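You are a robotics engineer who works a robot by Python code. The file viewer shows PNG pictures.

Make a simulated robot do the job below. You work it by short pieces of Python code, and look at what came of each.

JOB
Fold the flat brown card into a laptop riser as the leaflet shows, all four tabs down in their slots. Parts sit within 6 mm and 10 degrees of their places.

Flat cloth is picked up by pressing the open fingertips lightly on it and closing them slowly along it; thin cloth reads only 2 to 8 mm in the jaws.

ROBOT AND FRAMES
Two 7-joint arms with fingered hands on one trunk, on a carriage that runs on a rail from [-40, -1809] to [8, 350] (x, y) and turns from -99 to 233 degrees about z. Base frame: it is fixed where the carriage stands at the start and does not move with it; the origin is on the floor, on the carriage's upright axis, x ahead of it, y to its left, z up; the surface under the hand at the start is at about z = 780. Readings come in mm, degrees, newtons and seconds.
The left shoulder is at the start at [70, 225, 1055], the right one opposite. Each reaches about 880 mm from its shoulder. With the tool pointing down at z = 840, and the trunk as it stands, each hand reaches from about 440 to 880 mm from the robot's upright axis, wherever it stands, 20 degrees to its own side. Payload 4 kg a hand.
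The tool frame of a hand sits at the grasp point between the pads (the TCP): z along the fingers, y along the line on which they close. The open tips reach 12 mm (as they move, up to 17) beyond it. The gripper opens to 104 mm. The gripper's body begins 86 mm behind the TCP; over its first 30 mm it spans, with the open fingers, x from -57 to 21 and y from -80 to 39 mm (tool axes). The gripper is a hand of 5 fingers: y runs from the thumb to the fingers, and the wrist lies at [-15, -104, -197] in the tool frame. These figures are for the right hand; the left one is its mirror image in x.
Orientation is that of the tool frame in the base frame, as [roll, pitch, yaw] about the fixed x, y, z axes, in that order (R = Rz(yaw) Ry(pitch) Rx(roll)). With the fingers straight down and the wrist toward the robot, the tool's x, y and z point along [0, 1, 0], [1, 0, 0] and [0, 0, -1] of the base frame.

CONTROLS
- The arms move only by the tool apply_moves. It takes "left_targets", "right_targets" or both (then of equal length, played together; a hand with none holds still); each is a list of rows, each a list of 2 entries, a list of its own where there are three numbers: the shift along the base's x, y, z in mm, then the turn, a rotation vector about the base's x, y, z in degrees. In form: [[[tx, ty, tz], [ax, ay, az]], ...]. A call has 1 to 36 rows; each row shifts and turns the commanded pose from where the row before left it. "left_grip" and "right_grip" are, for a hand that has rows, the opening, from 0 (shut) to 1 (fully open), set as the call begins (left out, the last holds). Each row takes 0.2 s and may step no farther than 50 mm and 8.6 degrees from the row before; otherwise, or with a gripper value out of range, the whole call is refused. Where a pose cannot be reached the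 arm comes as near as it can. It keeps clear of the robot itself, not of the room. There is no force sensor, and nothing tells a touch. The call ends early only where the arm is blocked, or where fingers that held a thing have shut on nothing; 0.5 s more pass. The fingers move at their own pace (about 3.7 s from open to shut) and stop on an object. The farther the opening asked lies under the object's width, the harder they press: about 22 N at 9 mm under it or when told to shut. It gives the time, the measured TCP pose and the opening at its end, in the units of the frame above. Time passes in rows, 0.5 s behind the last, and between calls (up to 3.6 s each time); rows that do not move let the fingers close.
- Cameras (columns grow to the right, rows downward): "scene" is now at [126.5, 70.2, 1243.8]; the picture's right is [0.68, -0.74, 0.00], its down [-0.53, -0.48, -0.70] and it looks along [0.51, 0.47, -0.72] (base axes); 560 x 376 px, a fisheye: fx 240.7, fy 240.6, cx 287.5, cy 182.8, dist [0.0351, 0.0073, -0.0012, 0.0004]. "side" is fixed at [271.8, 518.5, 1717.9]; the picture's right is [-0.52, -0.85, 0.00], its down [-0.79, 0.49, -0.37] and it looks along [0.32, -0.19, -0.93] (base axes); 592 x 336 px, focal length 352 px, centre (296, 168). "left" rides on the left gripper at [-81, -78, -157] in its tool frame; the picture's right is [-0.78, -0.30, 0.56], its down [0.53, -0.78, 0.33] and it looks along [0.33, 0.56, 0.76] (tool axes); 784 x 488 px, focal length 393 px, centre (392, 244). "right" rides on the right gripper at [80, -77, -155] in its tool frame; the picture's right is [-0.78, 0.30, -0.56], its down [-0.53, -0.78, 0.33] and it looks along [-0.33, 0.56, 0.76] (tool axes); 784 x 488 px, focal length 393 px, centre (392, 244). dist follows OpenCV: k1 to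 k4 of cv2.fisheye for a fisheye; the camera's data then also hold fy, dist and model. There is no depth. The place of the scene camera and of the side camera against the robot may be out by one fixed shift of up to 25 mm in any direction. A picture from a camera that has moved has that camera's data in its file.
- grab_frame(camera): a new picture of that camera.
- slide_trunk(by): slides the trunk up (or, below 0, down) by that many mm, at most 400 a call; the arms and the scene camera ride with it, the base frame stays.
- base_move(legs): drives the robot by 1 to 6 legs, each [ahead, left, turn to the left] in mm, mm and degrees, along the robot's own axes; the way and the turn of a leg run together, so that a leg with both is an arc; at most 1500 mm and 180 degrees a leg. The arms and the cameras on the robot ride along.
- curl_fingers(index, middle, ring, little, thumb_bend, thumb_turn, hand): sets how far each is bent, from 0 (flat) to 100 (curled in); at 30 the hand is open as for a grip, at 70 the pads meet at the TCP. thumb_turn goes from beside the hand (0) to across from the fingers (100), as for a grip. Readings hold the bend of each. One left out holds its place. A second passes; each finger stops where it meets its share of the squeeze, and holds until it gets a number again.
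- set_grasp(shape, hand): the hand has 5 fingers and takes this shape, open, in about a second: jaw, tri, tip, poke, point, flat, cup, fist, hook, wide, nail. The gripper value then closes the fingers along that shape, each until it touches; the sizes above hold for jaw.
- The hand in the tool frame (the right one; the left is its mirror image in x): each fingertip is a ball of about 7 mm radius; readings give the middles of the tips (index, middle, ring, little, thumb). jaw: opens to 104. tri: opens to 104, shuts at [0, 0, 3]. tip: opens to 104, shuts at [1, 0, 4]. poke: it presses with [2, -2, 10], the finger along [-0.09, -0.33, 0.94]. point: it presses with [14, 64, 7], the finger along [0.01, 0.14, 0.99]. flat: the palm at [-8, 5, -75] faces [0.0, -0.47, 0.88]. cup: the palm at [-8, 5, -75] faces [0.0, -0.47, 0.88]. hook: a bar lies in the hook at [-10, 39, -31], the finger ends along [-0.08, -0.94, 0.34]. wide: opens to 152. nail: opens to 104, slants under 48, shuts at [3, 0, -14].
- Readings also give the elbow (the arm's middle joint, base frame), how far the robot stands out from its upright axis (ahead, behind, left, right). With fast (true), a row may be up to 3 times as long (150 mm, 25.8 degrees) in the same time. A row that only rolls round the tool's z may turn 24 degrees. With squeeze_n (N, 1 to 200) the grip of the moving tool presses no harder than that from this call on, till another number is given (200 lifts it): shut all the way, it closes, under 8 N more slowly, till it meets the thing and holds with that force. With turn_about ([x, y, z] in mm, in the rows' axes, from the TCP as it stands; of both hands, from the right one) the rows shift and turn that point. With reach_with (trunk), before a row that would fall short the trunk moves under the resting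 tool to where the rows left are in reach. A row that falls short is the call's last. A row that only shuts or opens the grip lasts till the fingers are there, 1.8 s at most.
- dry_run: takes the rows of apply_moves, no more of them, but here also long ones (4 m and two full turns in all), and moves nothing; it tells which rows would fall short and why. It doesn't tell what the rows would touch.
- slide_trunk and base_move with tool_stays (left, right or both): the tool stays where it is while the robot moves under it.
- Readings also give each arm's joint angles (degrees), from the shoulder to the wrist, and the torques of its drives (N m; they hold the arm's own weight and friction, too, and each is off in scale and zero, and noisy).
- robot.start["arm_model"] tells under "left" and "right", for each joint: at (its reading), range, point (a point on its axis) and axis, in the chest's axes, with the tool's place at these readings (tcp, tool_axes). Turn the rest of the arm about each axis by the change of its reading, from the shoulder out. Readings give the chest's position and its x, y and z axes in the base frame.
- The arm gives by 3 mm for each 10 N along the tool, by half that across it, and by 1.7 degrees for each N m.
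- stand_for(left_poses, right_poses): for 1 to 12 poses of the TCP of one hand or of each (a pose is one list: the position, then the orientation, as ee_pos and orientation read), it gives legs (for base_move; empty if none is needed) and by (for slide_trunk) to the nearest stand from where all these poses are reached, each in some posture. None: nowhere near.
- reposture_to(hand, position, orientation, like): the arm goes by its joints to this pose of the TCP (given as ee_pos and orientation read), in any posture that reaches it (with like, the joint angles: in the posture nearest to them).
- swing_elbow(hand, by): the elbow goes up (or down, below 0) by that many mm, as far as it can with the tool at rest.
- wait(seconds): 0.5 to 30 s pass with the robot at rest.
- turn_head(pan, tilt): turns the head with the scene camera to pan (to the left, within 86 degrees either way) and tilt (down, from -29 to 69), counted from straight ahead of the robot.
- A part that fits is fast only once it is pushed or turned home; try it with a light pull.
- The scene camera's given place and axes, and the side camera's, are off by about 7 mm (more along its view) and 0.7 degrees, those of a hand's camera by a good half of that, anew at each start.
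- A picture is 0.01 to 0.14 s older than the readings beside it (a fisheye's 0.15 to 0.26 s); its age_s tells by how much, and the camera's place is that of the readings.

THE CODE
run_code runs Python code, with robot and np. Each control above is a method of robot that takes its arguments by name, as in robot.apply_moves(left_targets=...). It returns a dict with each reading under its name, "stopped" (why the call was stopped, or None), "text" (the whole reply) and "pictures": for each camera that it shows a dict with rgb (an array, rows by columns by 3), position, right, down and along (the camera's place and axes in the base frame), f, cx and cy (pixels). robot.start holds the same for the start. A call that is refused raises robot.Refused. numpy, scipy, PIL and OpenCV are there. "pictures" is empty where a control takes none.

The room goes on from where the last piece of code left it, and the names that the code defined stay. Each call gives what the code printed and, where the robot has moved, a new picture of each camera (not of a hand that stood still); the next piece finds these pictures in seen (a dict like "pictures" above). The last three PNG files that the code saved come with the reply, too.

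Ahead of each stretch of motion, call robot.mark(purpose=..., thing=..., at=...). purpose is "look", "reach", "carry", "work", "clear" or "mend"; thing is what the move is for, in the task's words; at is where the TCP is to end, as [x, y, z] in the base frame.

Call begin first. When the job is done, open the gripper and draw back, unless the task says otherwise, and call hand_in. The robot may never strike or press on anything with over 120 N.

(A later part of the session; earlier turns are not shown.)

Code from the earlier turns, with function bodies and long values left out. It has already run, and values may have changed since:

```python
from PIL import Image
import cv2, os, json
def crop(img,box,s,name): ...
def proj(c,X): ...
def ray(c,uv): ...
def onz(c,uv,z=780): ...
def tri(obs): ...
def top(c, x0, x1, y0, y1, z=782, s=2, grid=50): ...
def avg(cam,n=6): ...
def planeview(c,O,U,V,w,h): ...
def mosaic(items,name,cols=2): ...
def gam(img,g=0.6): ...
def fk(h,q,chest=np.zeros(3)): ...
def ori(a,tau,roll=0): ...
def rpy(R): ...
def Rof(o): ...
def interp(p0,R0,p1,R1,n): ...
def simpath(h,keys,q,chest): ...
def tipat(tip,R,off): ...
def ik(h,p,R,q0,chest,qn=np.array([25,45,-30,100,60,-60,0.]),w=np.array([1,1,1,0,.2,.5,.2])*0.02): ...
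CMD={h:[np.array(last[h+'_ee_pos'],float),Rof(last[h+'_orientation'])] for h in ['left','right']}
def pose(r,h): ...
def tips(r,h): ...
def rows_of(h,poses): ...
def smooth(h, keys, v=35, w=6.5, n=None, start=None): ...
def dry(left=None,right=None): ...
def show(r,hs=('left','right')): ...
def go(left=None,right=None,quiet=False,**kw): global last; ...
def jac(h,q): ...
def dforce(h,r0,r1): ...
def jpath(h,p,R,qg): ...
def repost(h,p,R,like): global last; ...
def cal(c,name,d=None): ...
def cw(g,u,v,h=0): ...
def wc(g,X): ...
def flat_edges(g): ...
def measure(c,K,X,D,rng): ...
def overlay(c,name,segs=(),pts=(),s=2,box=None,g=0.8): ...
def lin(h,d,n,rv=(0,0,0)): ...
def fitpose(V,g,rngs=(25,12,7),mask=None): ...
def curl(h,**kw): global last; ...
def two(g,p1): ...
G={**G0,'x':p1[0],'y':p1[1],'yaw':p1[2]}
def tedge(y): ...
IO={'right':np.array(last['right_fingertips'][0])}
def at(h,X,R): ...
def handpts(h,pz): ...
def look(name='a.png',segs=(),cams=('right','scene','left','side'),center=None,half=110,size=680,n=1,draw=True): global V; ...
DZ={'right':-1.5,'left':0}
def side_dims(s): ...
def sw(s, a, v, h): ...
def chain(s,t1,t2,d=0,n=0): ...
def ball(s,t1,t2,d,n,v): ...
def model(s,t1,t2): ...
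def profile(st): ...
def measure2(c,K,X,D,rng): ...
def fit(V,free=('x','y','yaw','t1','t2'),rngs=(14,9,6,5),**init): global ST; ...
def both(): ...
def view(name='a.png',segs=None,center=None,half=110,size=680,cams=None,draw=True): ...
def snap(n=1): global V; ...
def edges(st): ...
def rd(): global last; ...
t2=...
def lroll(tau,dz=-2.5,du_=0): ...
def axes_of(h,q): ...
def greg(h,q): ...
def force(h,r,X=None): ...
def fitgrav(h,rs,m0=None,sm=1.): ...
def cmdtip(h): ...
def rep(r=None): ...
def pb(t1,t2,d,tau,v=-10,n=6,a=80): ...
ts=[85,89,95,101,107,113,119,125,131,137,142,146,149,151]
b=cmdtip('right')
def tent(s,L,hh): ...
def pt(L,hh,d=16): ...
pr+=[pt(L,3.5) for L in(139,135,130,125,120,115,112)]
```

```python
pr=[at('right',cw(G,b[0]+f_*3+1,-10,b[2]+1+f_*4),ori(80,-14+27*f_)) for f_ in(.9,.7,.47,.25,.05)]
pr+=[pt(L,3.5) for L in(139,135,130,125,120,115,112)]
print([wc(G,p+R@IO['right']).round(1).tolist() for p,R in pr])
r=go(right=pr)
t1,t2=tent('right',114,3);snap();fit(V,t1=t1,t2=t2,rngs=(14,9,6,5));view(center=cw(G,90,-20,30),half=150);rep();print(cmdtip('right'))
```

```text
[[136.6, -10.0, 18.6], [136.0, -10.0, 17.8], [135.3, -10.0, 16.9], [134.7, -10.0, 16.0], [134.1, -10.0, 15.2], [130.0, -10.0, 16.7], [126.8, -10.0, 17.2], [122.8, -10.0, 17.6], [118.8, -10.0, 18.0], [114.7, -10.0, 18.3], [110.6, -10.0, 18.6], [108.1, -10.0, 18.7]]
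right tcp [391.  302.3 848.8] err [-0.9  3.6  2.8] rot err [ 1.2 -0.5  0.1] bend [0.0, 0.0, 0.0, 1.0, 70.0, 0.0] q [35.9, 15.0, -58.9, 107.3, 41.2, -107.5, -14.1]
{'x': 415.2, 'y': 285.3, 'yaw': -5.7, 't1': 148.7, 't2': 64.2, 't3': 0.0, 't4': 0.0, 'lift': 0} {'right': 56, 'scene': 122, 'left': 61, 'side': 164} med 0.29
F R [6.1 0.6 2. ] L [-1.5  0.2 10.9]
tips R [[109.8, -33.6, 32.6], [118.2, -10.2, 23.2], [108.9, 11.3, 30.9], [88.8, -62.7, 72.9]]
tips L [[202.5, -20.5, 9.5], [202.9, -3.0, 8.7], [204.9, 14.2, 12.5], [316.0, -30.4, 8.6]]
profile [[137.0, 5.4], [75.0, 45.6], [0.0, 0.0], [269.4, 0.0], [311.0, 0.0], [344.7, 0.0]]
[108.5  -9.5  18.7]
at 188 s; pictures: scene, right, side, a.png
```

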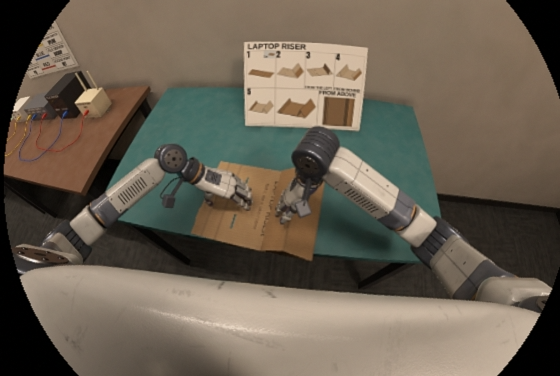

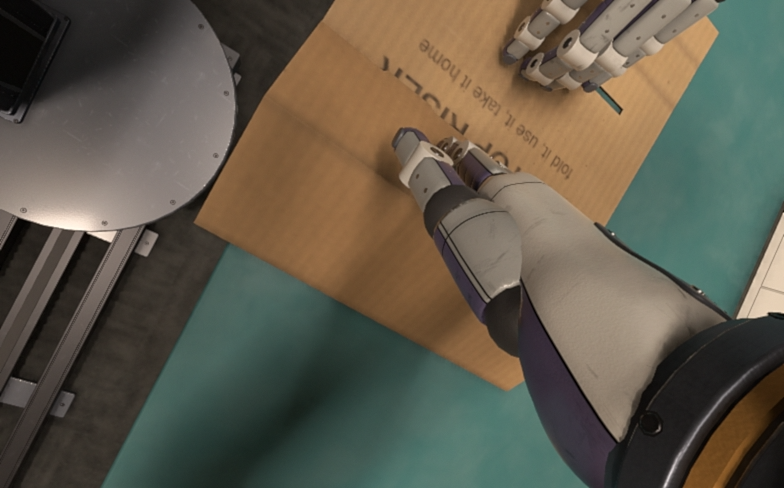

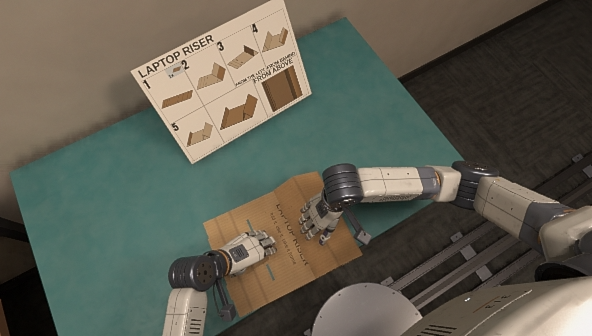

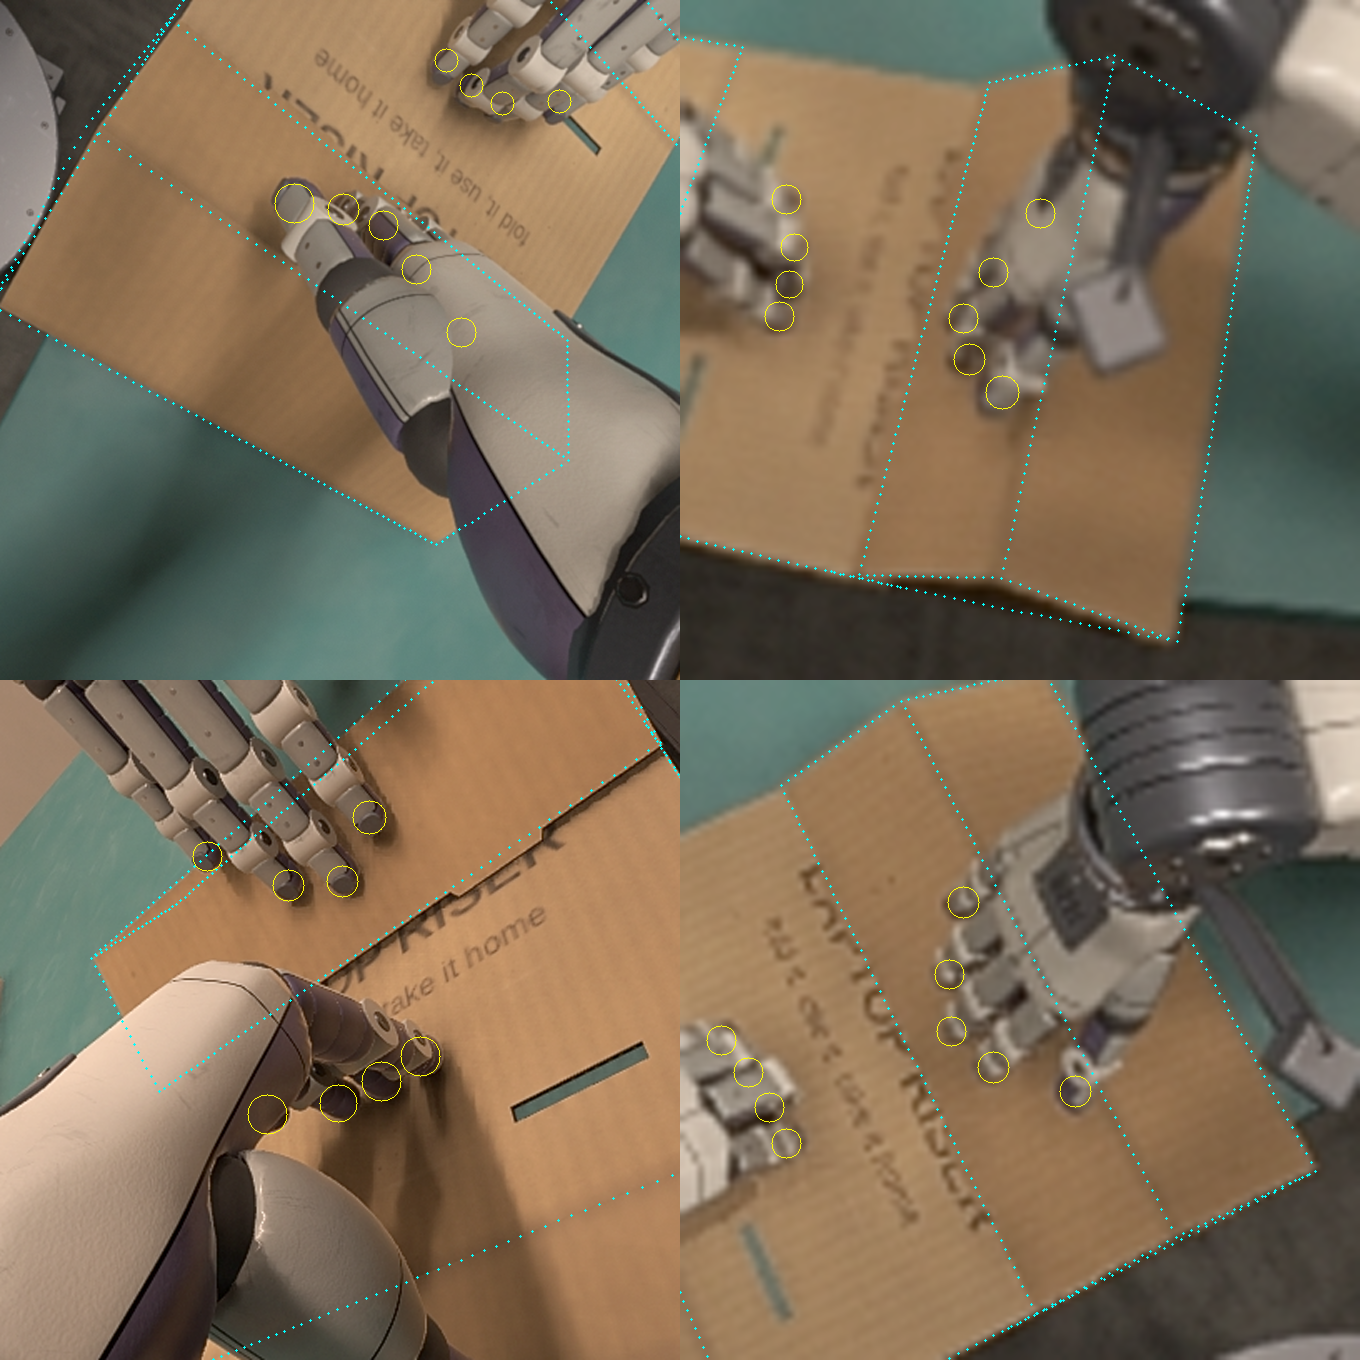

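```python
r=rd();snap();fit(V,rngs=(14,9,6,5));rep();print(cmdtip('right'),r['right_fingertips'][1])
crop(gam(V['left']['rgb'],.7),(150,0,560,240),3.5,'a.png')
```

```text
{'x': 415.2, 'y': 284.9, 'yaw': -5.7, 't1': 147.6, 't2': 69.0, 't3': 0.0, 't4': 0.0, 'lift': 0} {'right': 60, 'scene': 124, 'left': 60, 'side': 164} med 0.26
F R [7.  0.3 4.9] L [-1.9  0.2 11.2]
tips R [[112.1, -33.8, 33.8], [114.2, -11.2, 23.9], [109.1, 10.5, 32.5], [90.5, -62.9, 73.8]]
tips L [[202.7, -20.7, 9.6], [203.1, -3.2, 8.8], [205.0, 14.0, 12.7], [316.2, -30.4, 8.5]]
profile [[133.4, 2.9], [74.2, 47.0], [0.0, 0.0], [269.4, 0.0], [311.0, 0.0], [344.7, 0.0]]
[108.9  -9.5  18.7] [-10.6, 105.1, -18.9]
at 193 s; pictures: scene, side, a.png
```

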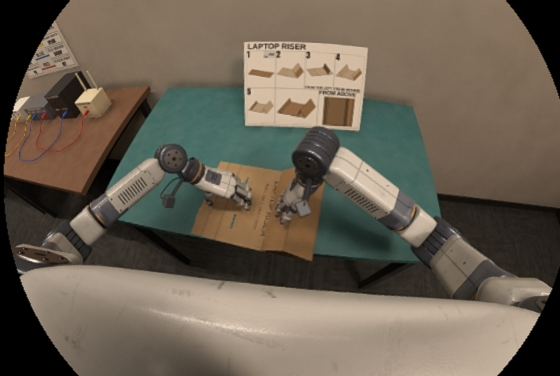

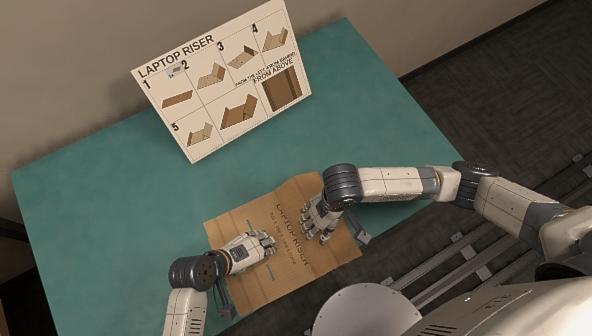

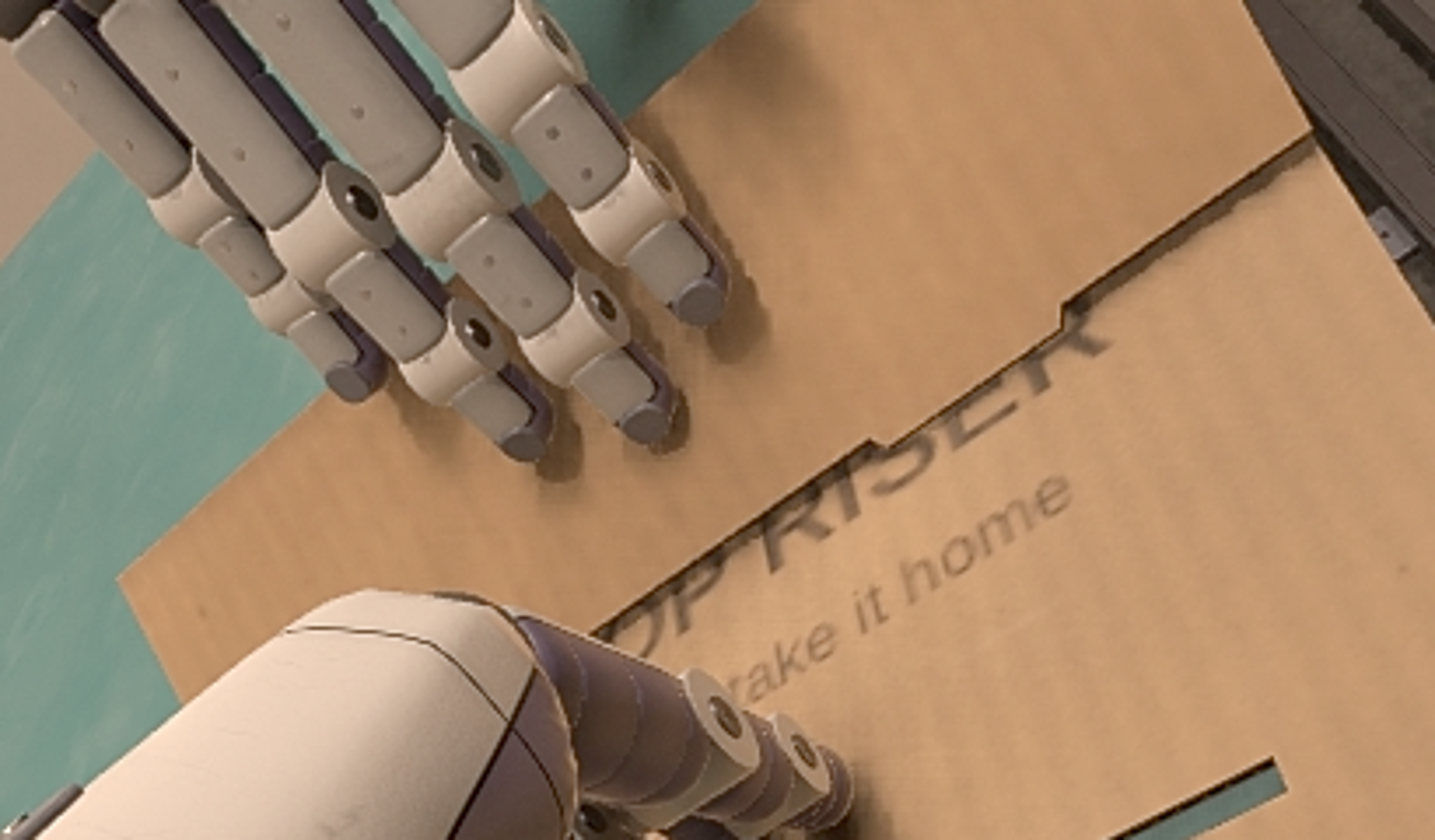

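```python
def pt(L,hh,d=29,off=(-6,-3.5)):
    t1,t2=tent('right',L,hh);p,R=pb(t1,t2,d,np.interp(t1+t2,[216,250],[-29,-56]),a=np.interp(t1+t2,[216,250],[81.5,84]))
    return p+cw(G,off[0],0,off[1])-cw(G,0,0,0),R
pr=[pt(L,3) for L in(131,127,123,119,115,111,107,104,102)]
dry(right=pr+[pt(L,3) for L in(95,85,76)])
pl=lin('left',[0,0,-1.5],2);pl+=[pl[-1]]*(len(pr)-2)
r=go(right=pr,left=pl)
t1,t2=tent('right',104,3);snap();fit(V,t1=t1,t2=t2,rngs=(14,9,6,5));view(center=cw(G,70,-20,30),half=150);rep();print(cmdtip('right'))
```

```text
every row is in reach
right fingertips at the last pose, as now bent (base frame): [[388.0, 355.0, 820.0], [411.0, 352.0, 809.0], [433.0, 349.0, 819.0], [454.0, 342.0, 844.0], [360.0, 352.0, 866.0]]
left tcp [420.  546.1 793.2] err [ 1.9 -1.7  7.6] rot err [-1.1 -0.4 -0. ] bend [31.0, 30.0, 30.0, 30.0, 38.0, 97.0] q [16.5, 50.0, -37.0, 103.7, 82.7, -65.4, -62.7]
right tcp [392.2 289.3 871.9] err [0.2 4.8 3.6] rot err [ 1.6 -0.6  0.5] bend [0.0, 1.0, 0.0, 1.0, 70.0, 0.0] q [52.4, 17.2, -74.8, 105.7, 55.1, -106.8, -3.2]
{'x': 415.4, 'y': 282.9, 'yaw': -5.7, 't1': 132.6, 't2': 102.6, 't3': 0.0, 't4': 0.0, 'lift': 0} {'right': 49, 'scene': 121, 'left': 60, 'side': 162} med 0.30
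F R [6.2 0.3 4.4] L [-2.8  0.5 13. ]
tips R [[92.8, -33.8, 41.2], [94.1, -11.4, 30.4], [90.5, 10.6, 40.2], [77.8, -62.3, 84.4]]
tips L [[204.6, -20.0, 8.1], [204.3, -2.6, 7.9], [206.8, 14.7, 11.2], [317.1, -29.6, 7.5]]
profile [[101.6, 3.9], [59.5, 64.6], [0.0, 0.0], [269.4, 0.0], [311.0, 0.0], [344.7, 0.0]]
[ 88.5 -10.4  25.7]
at 200 s; pictures: scene, right, side, a.png
```

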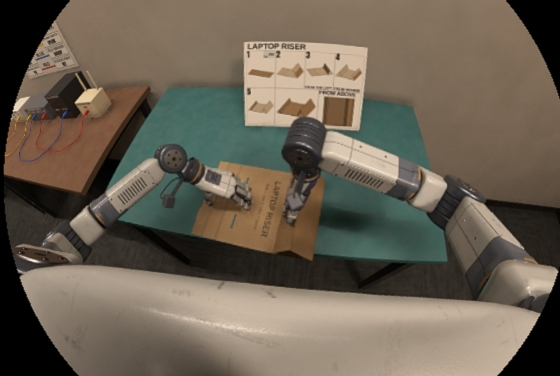

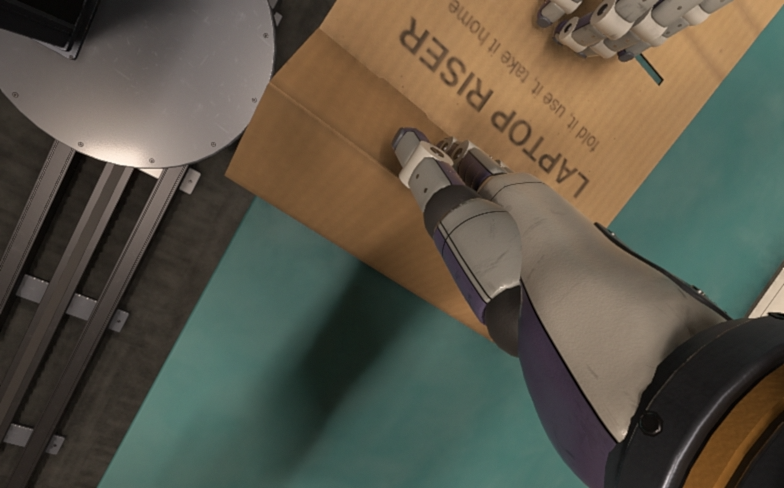

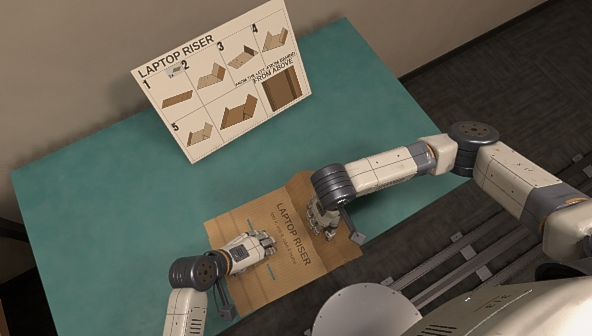

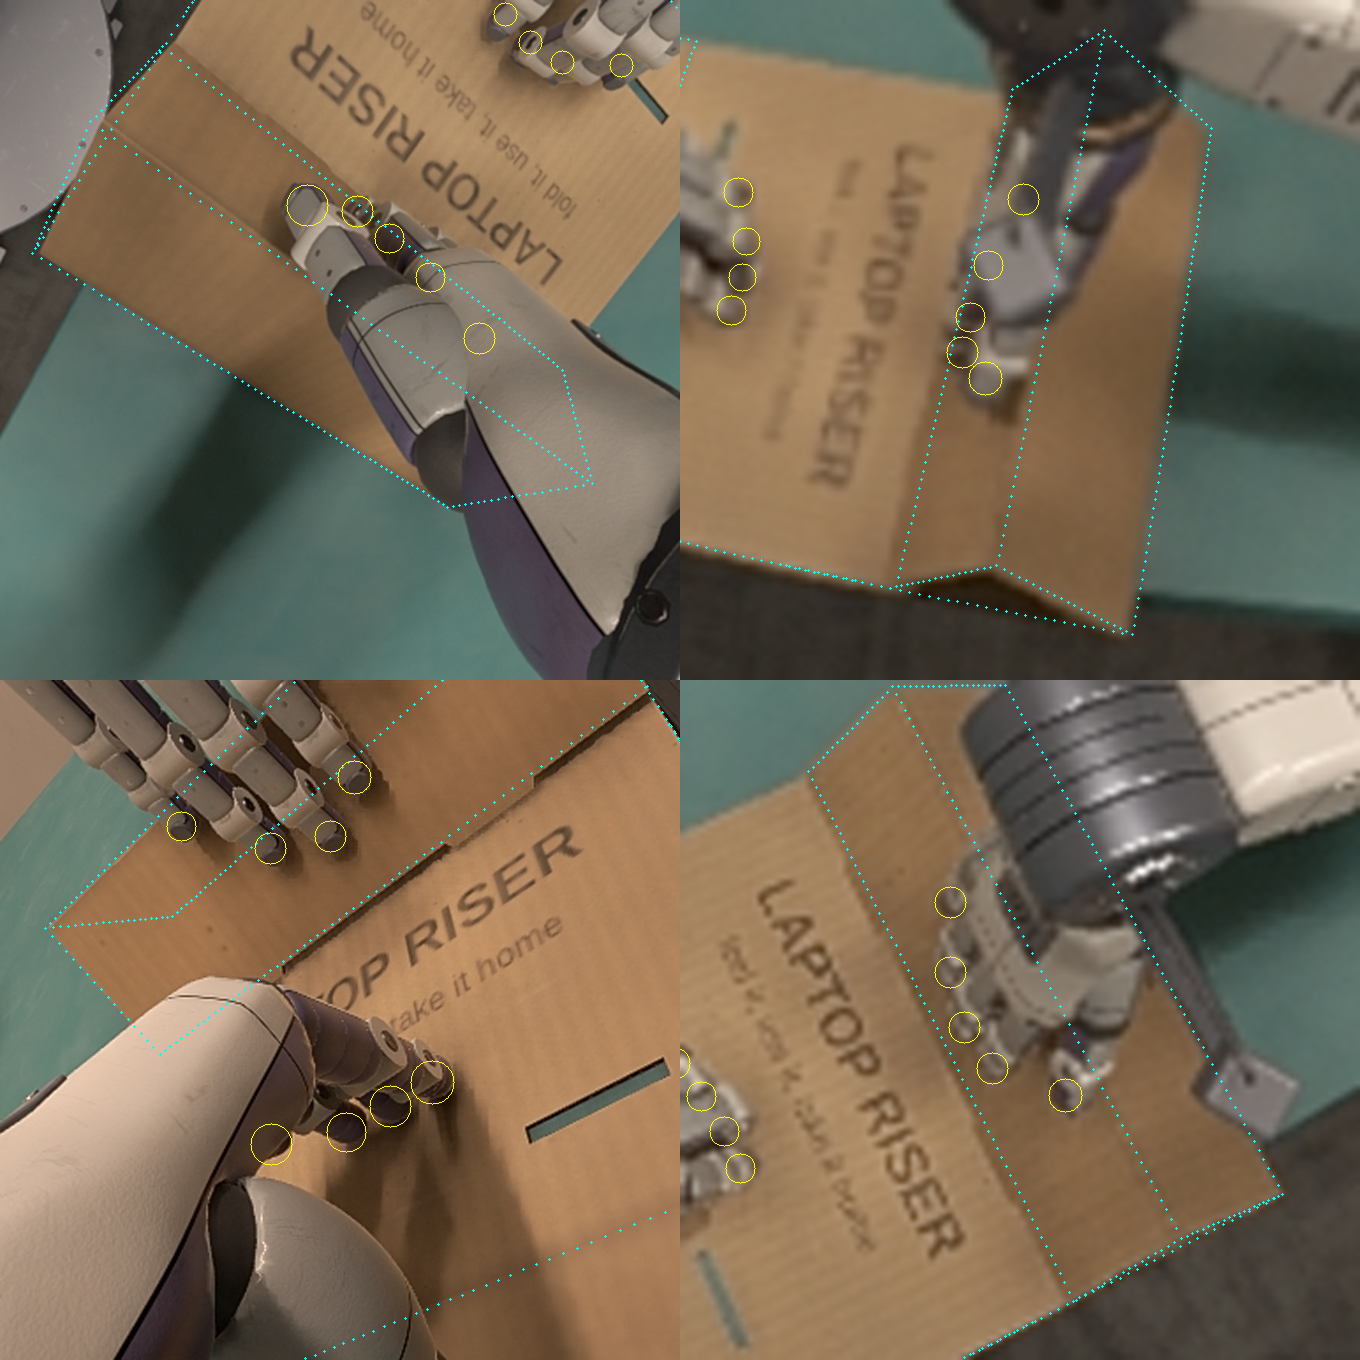

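```python
pr=[pt(L,3,off=(-5.5,-3.5)) for L in(100,96,92,88,85,82,80)]
r=go(right=pr)
t1,t2=tent('right',81,3);snap();fit(V,t1=t1,t2=t2,rngs=(9,6,5));rep();print(cmdtip('right'))
def slotsegs(u):
    o=[]
    for a,b_ in((-87,-43),(43,87)):
        o+=[(cw(G,u-3,a),cw(G,u-3,b_)),(cw(G,u+3,a),cw(G,u+3,b_))]
    return o
crop(gam(V['left']['rgb'],.7),(220,0,540,200),4.5,'a.png')
Image.fromarray(overlay(V['left'],'left',segs=slotsegs(G['s1']),s=4.5,box=(220,0,540,200))).save('b.png')
```

```text
right tcp [392.1 282.  885.8] err [-1.   4.4  2.5] rot err [ 1.6 -0.6  0.3] bend [0.0, 0.0, 1.0, 0.0, 70.0, 0.0] q [65.0, 14.3, -87.9, 101.7, 65.8, -105.9, 2.8]
{'x': 414.9, 'y': 284.0, 'yaw': -5.8, 't1': 125.2, 't2': 124.6, 't3': 0.0, 't4': 0.0, 'lift': 0} {'right': 36, 'scene': 118, 'left': 71, 'side': 162} med 0.26
F R [ 6.  -0.5  6.4] L [-2.8  0.9 13.6]
tips R [[73.3, -33.5, 41.3], [75.9, -11.9, 31.0], [74.4, 9.9, 40.4], [67.3, -62.1, 86.6]]
tips L [[203.5, -19.3, 8.4], [205.5, -1.9, 7.6], [205.8, 15.4, 11.6], [316.0, -29.2, 7.7]]
profile [[76.1, 2.4], [50.6, 71.7], [0.0, 0.0], [269.4, 0.0], [311.0, 0.0], [344.7, 0.0]]
[70.1 -9.5 27. ]
at 206 s; pictures: scene, right, side, a.png, b.png
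```

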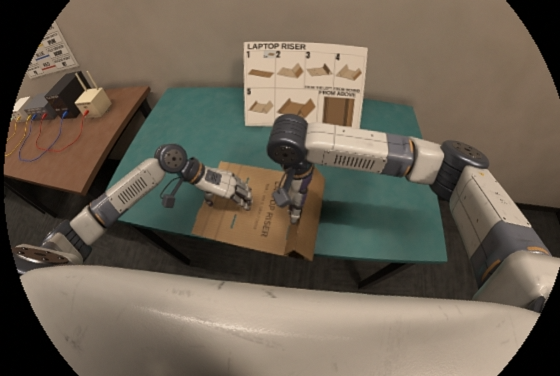

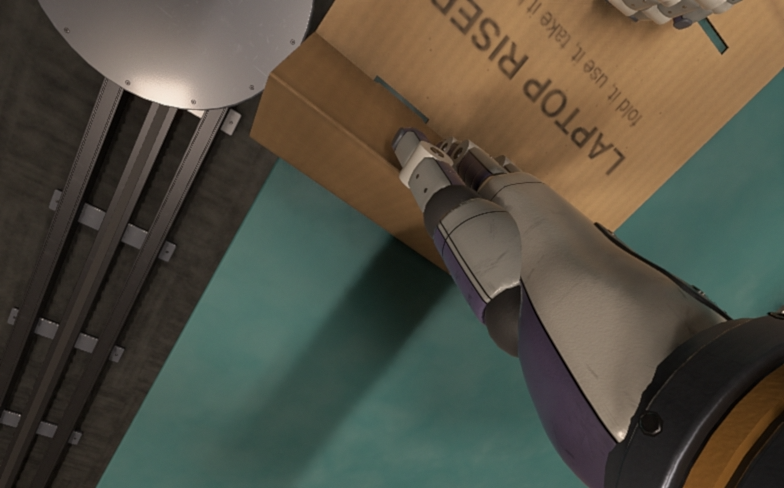

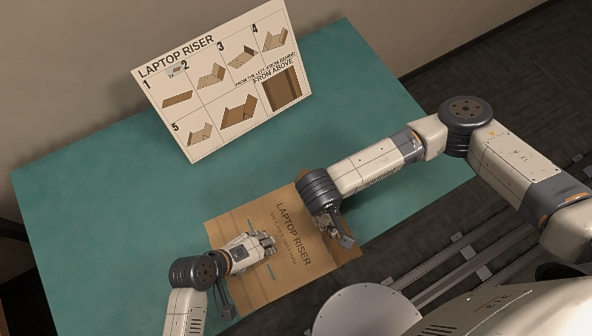

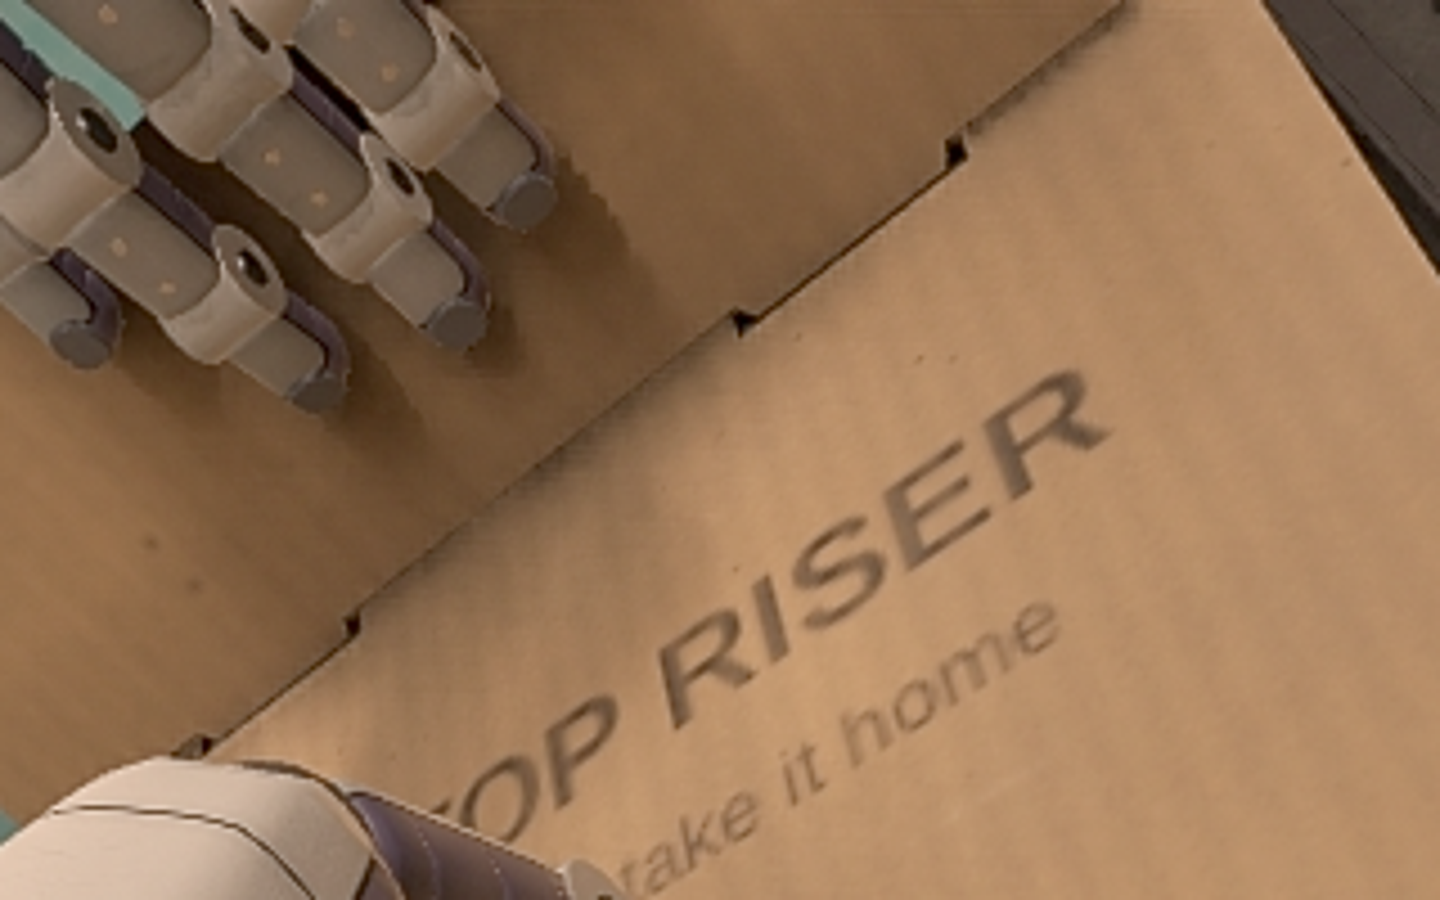

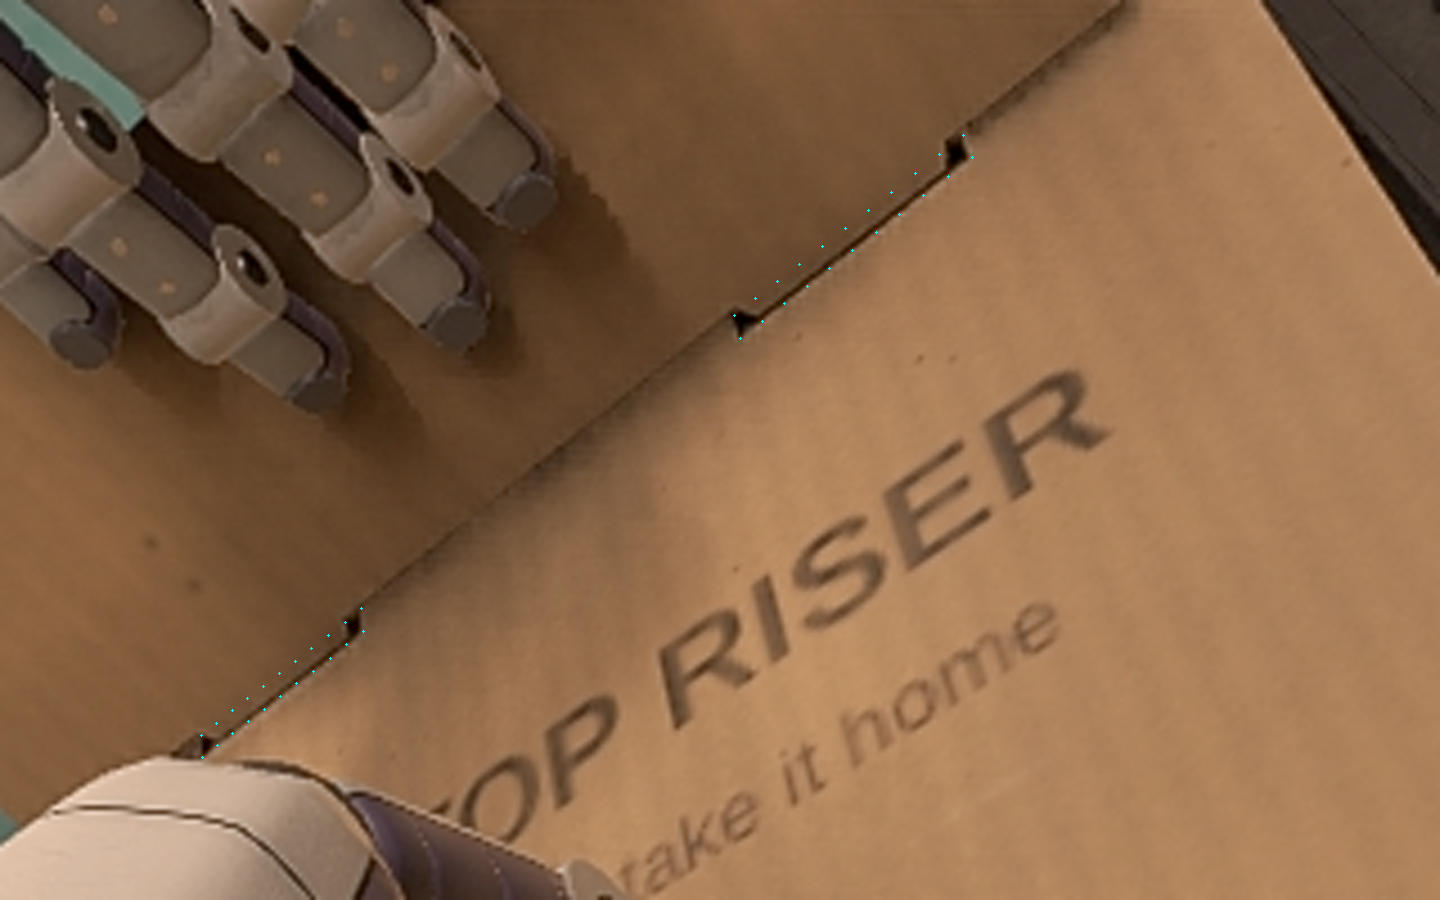

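```python
Vin=V
du=cw(G,1,0)-cw(G,0,0)
robot.mark(purpose="clear",thing="tall flap, tabs in their slots",at=(CMD['right'][0]+du*20).tolist())
r=go(right=lin('right',du*6+[0,0,-1],4))
snap();fit(V,rngs=(6,5));rep()
mosaic([(gam(VV['left']['rgb'],.7),(360,0,490,90),5.5) for VV in(Vin,V)]+[(gam(VV['right']['rgb'],.8),(330,50,460,140),5.5) for VV in(Vin,V)],'a.png')
```

```text
right tcp [394.  284.9 881.6] err [ 0.3  1.3 -0.7] rot err [-0.2 -0.1  0. ] bend [0.0, 0.0, 1.0, 1.0, 70.0, 0.0] q [70.5, 12.6, -94.8, 99.4, 71.0, -101.4, 4.9]
{'x': 414.8, 'y': 283.8, 'yaw': -5.8, 't1': 126.5, 't2': 124.7, 't3': 0.0, 't4': 0.0, 'lift': 0} {'right': 31, 'scene': 124, 'left': 73, 'side': 146} med 0.26
F R [-0.7  0.1  0.9] L [-1.  -0.6 13.7]
tips R [[74.6, -31.8, 34.8], [78.1, -9.1, 23.3], [75.1, 12.8, 35.1], [70.2, -60.1, 80.3]]
tips L [[203.8, -19.7, 8.0], [204.0, -3.6, 7.6], [206.1, 15.0, 11.1], [316.3, -29.5, 7.8]]
profile [[76.0, 0.6], [52.2, 70.6], [0.0, 0.0], [269.4, 0.0], [311.0, 0.0], [344.7, 0.0]]
at 211 s; pictures: scene, right, side, a.png
```

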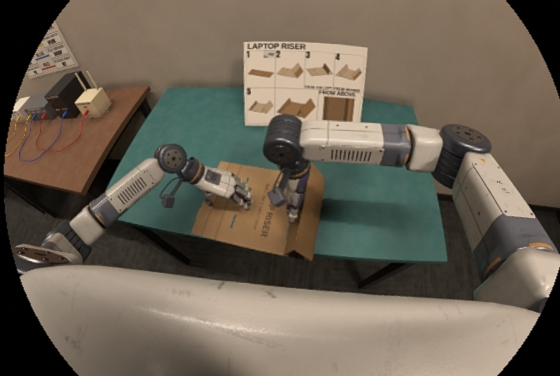

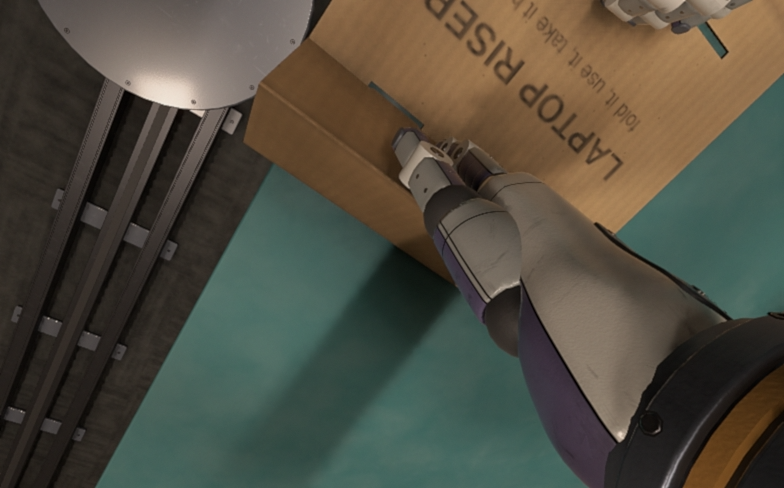

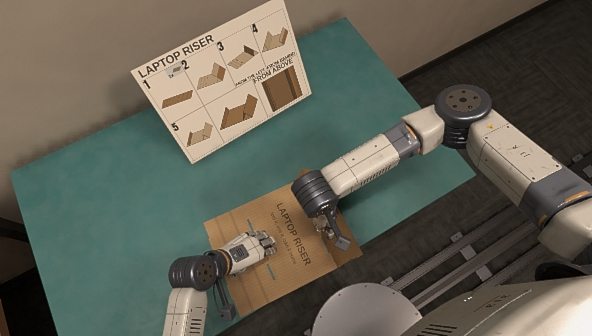

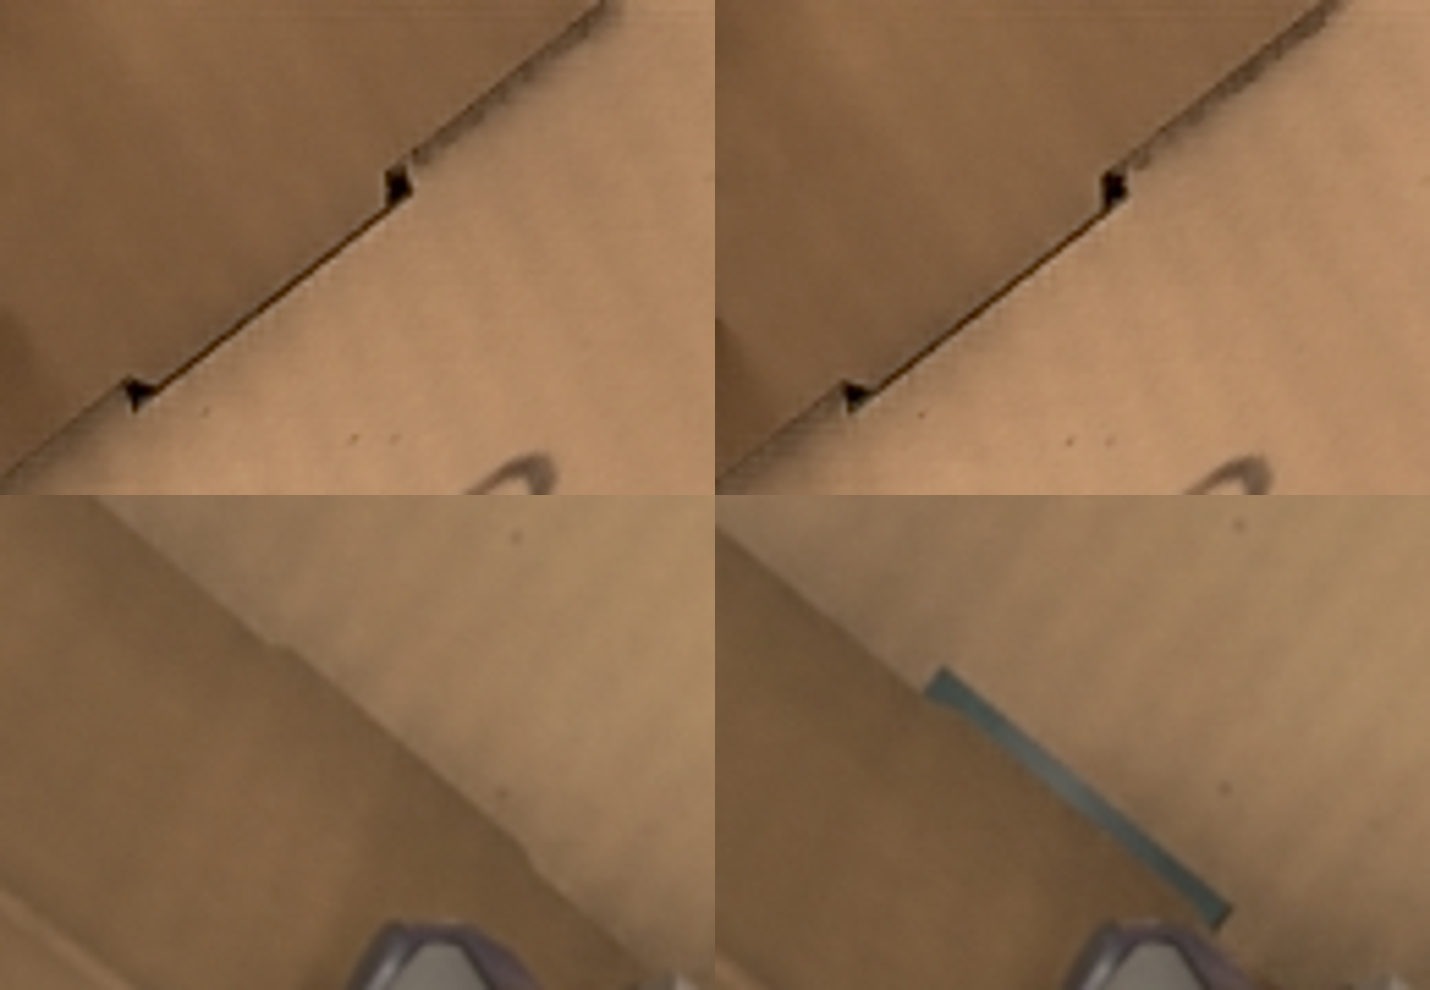

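```python
snap(3)
def cardview(k,u0,u1,v0,v1,s=12,VV=None):
    c=cal((VV or V)[k],k);U,W=np.meshgrid(np.arange(u1,u0,-1/s),np.arange(v1,v0,-1/s))
    uv=np.nan_to_num(proj(c,cw(G,U,W,0)),nan=-10).astype(np.float32);im=gam(cv2.remap(c['rgb'],uv[...,0]-.5,uv[...,1]-.5,cv2.INTER_CUBIC),.7)
    for u in range(int(u0),int(u1)): cv2.line(im,(int((u1-u)*s),0),(int((u1-u)*s),14 if u%5==0 else 6),(255,255,255),1)
    for u in range(int(u0),int(u1)):
        if u%5==0: cv2.putText(im,str(u),(int((u1-u)*s)-10,28),0,.45,(255,255,0),1)
    print(k,'camera at',wc(G,c['position']));return im
Image.fromarray(np.hstack([cardview('left',60,90,-100,-30,14),cardview('right',60,90,-100,-30,14),cardview('left',60,90,30,100,14)])).save('a.png')
```

```text
left camera at [ 329.7 -111.9  164.5]
right camera at [  84.2 -101.3  260.9]
left camera at [ 329.7 -111.9  164.5]
at 218 s; pictures: a.png
```

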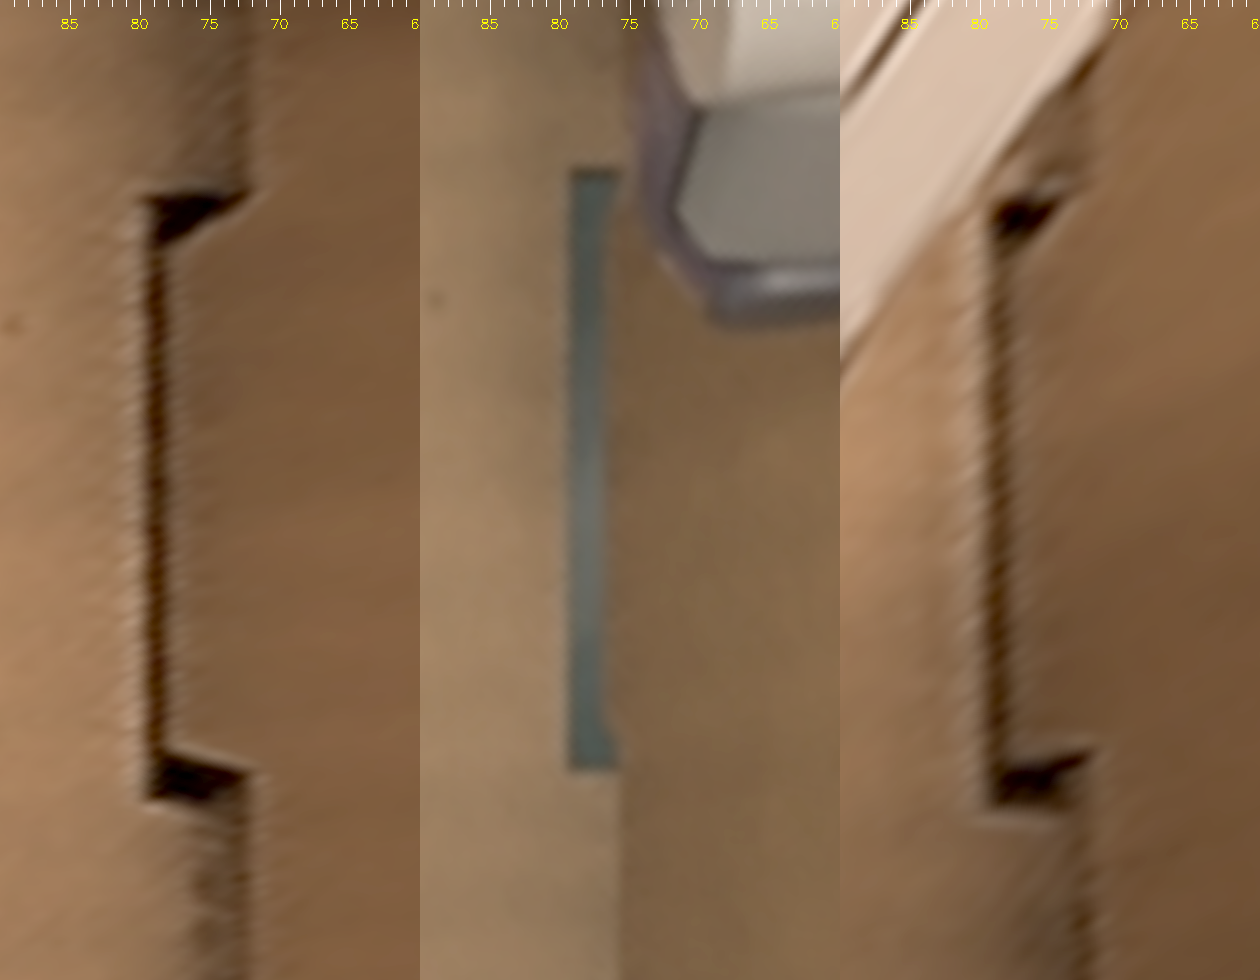

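```python
Rp=ori(82,10)
path=smooth('right',[at('right',cw(G,88,-8,32),ori(84,-54)),at('right',cw(G,102,-4,62),ori(83,-28)),at('right',cw(G,110,0,73),ori(82,4)),at('right',cw(G,110,0,68),Rp)],v=20,w=6.5)
path+=[at('right',cw(G,110,0,h_),Rp) for h_ in(64,60,57)]
dry(right=path)
robot.mark(purpose="work",thing="tall flap: press its tabs home",at=path[-1][0].tolist())
r=go(right=path);F=force('right',r,[-10,55,-45]);print(F)
if F[2]<11:
    r=go(right=lin('right',[0,0,-min(7,(15-F[2])/1.5)],2));print(force('right',r,[-10,55,-45]))
Vb=V;snap(2);fit(V,rngs=(6,5));rep()
Image.fromarray(np.hstack([cardview('left',60,90,-100,-30,14,Vb),cardview('left',60,90,-100,-30,14),cardview('left',60,90,30,100,14)])).save('a.png')
```

```text
every row is in reach
right fingertips at the last pose, as now bent (base frame): [[401.0, 387.0, 842.0], [426.0, 395.0, 840.0], [446.0, 381.0, 842.0], [464.0, 354.0, 848.0], [367.0, 348.0, 858.0]]
right tcp [401.3 295.1 802.6] err [ 0.2 -0.4  0.8] rot err [-0.  -0.1  0.1] bend [0.0, 0.0, 1.0, 1.0, 70.0, 0.0] q [45.1, 46.8, -82.2, 109.8, 75.0, -33.1, -30.8]
[-1.1 -0.   1.7]
right tcp [402.  296.5 798.5] err [0.9 1.  3.7] rot err [ 0.7 -0.2  0. ] bend [0.0, 0.0, 1.0, 0.0, 32.0, 0.0] q [44.6, 46.6, -82.2, 109.1, 75.8, -32.2, -32.2]
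[0.6 0.  6.2]
{'x': 414.8, 'y': 283.3, 'yaw': -5.8, 't1': 125.8, 't2': 122.9, 't3': 0.0, 't4': 0.0, 'lift': 0} {'right': 79, 'scene': 144, 'left': 71, 'side': 175} med 0.26
F R [0.2 0.  5.3] L [-0.2 -0.  13.7]
tips R [[102.0, -22.2, 56.4], [113.1, 0.9, 54.8], [101.0, 21.3, 56.1], [60.8, -53.6, 72.2]]
tips L [[205.4, -20.1, 6.6], [205.6, -3.9, 6.2], [207.7, 14.6, 9.6], [317.9, -30.0, 6.2]]
profile [[78.2, 2.3], [51.4, 71.2], [0.0, 0.0], [269.4, 0.0], [311.0, 0.0], [344.7, 0.0]]
left camera at [ 330.4 -111.4  164.5]
left camera at [ 328.9 -112.   165.2]
left camera at [ 328.9 -112.   165.2]
at 230 s; pictures: scene, right, side, a.png
```

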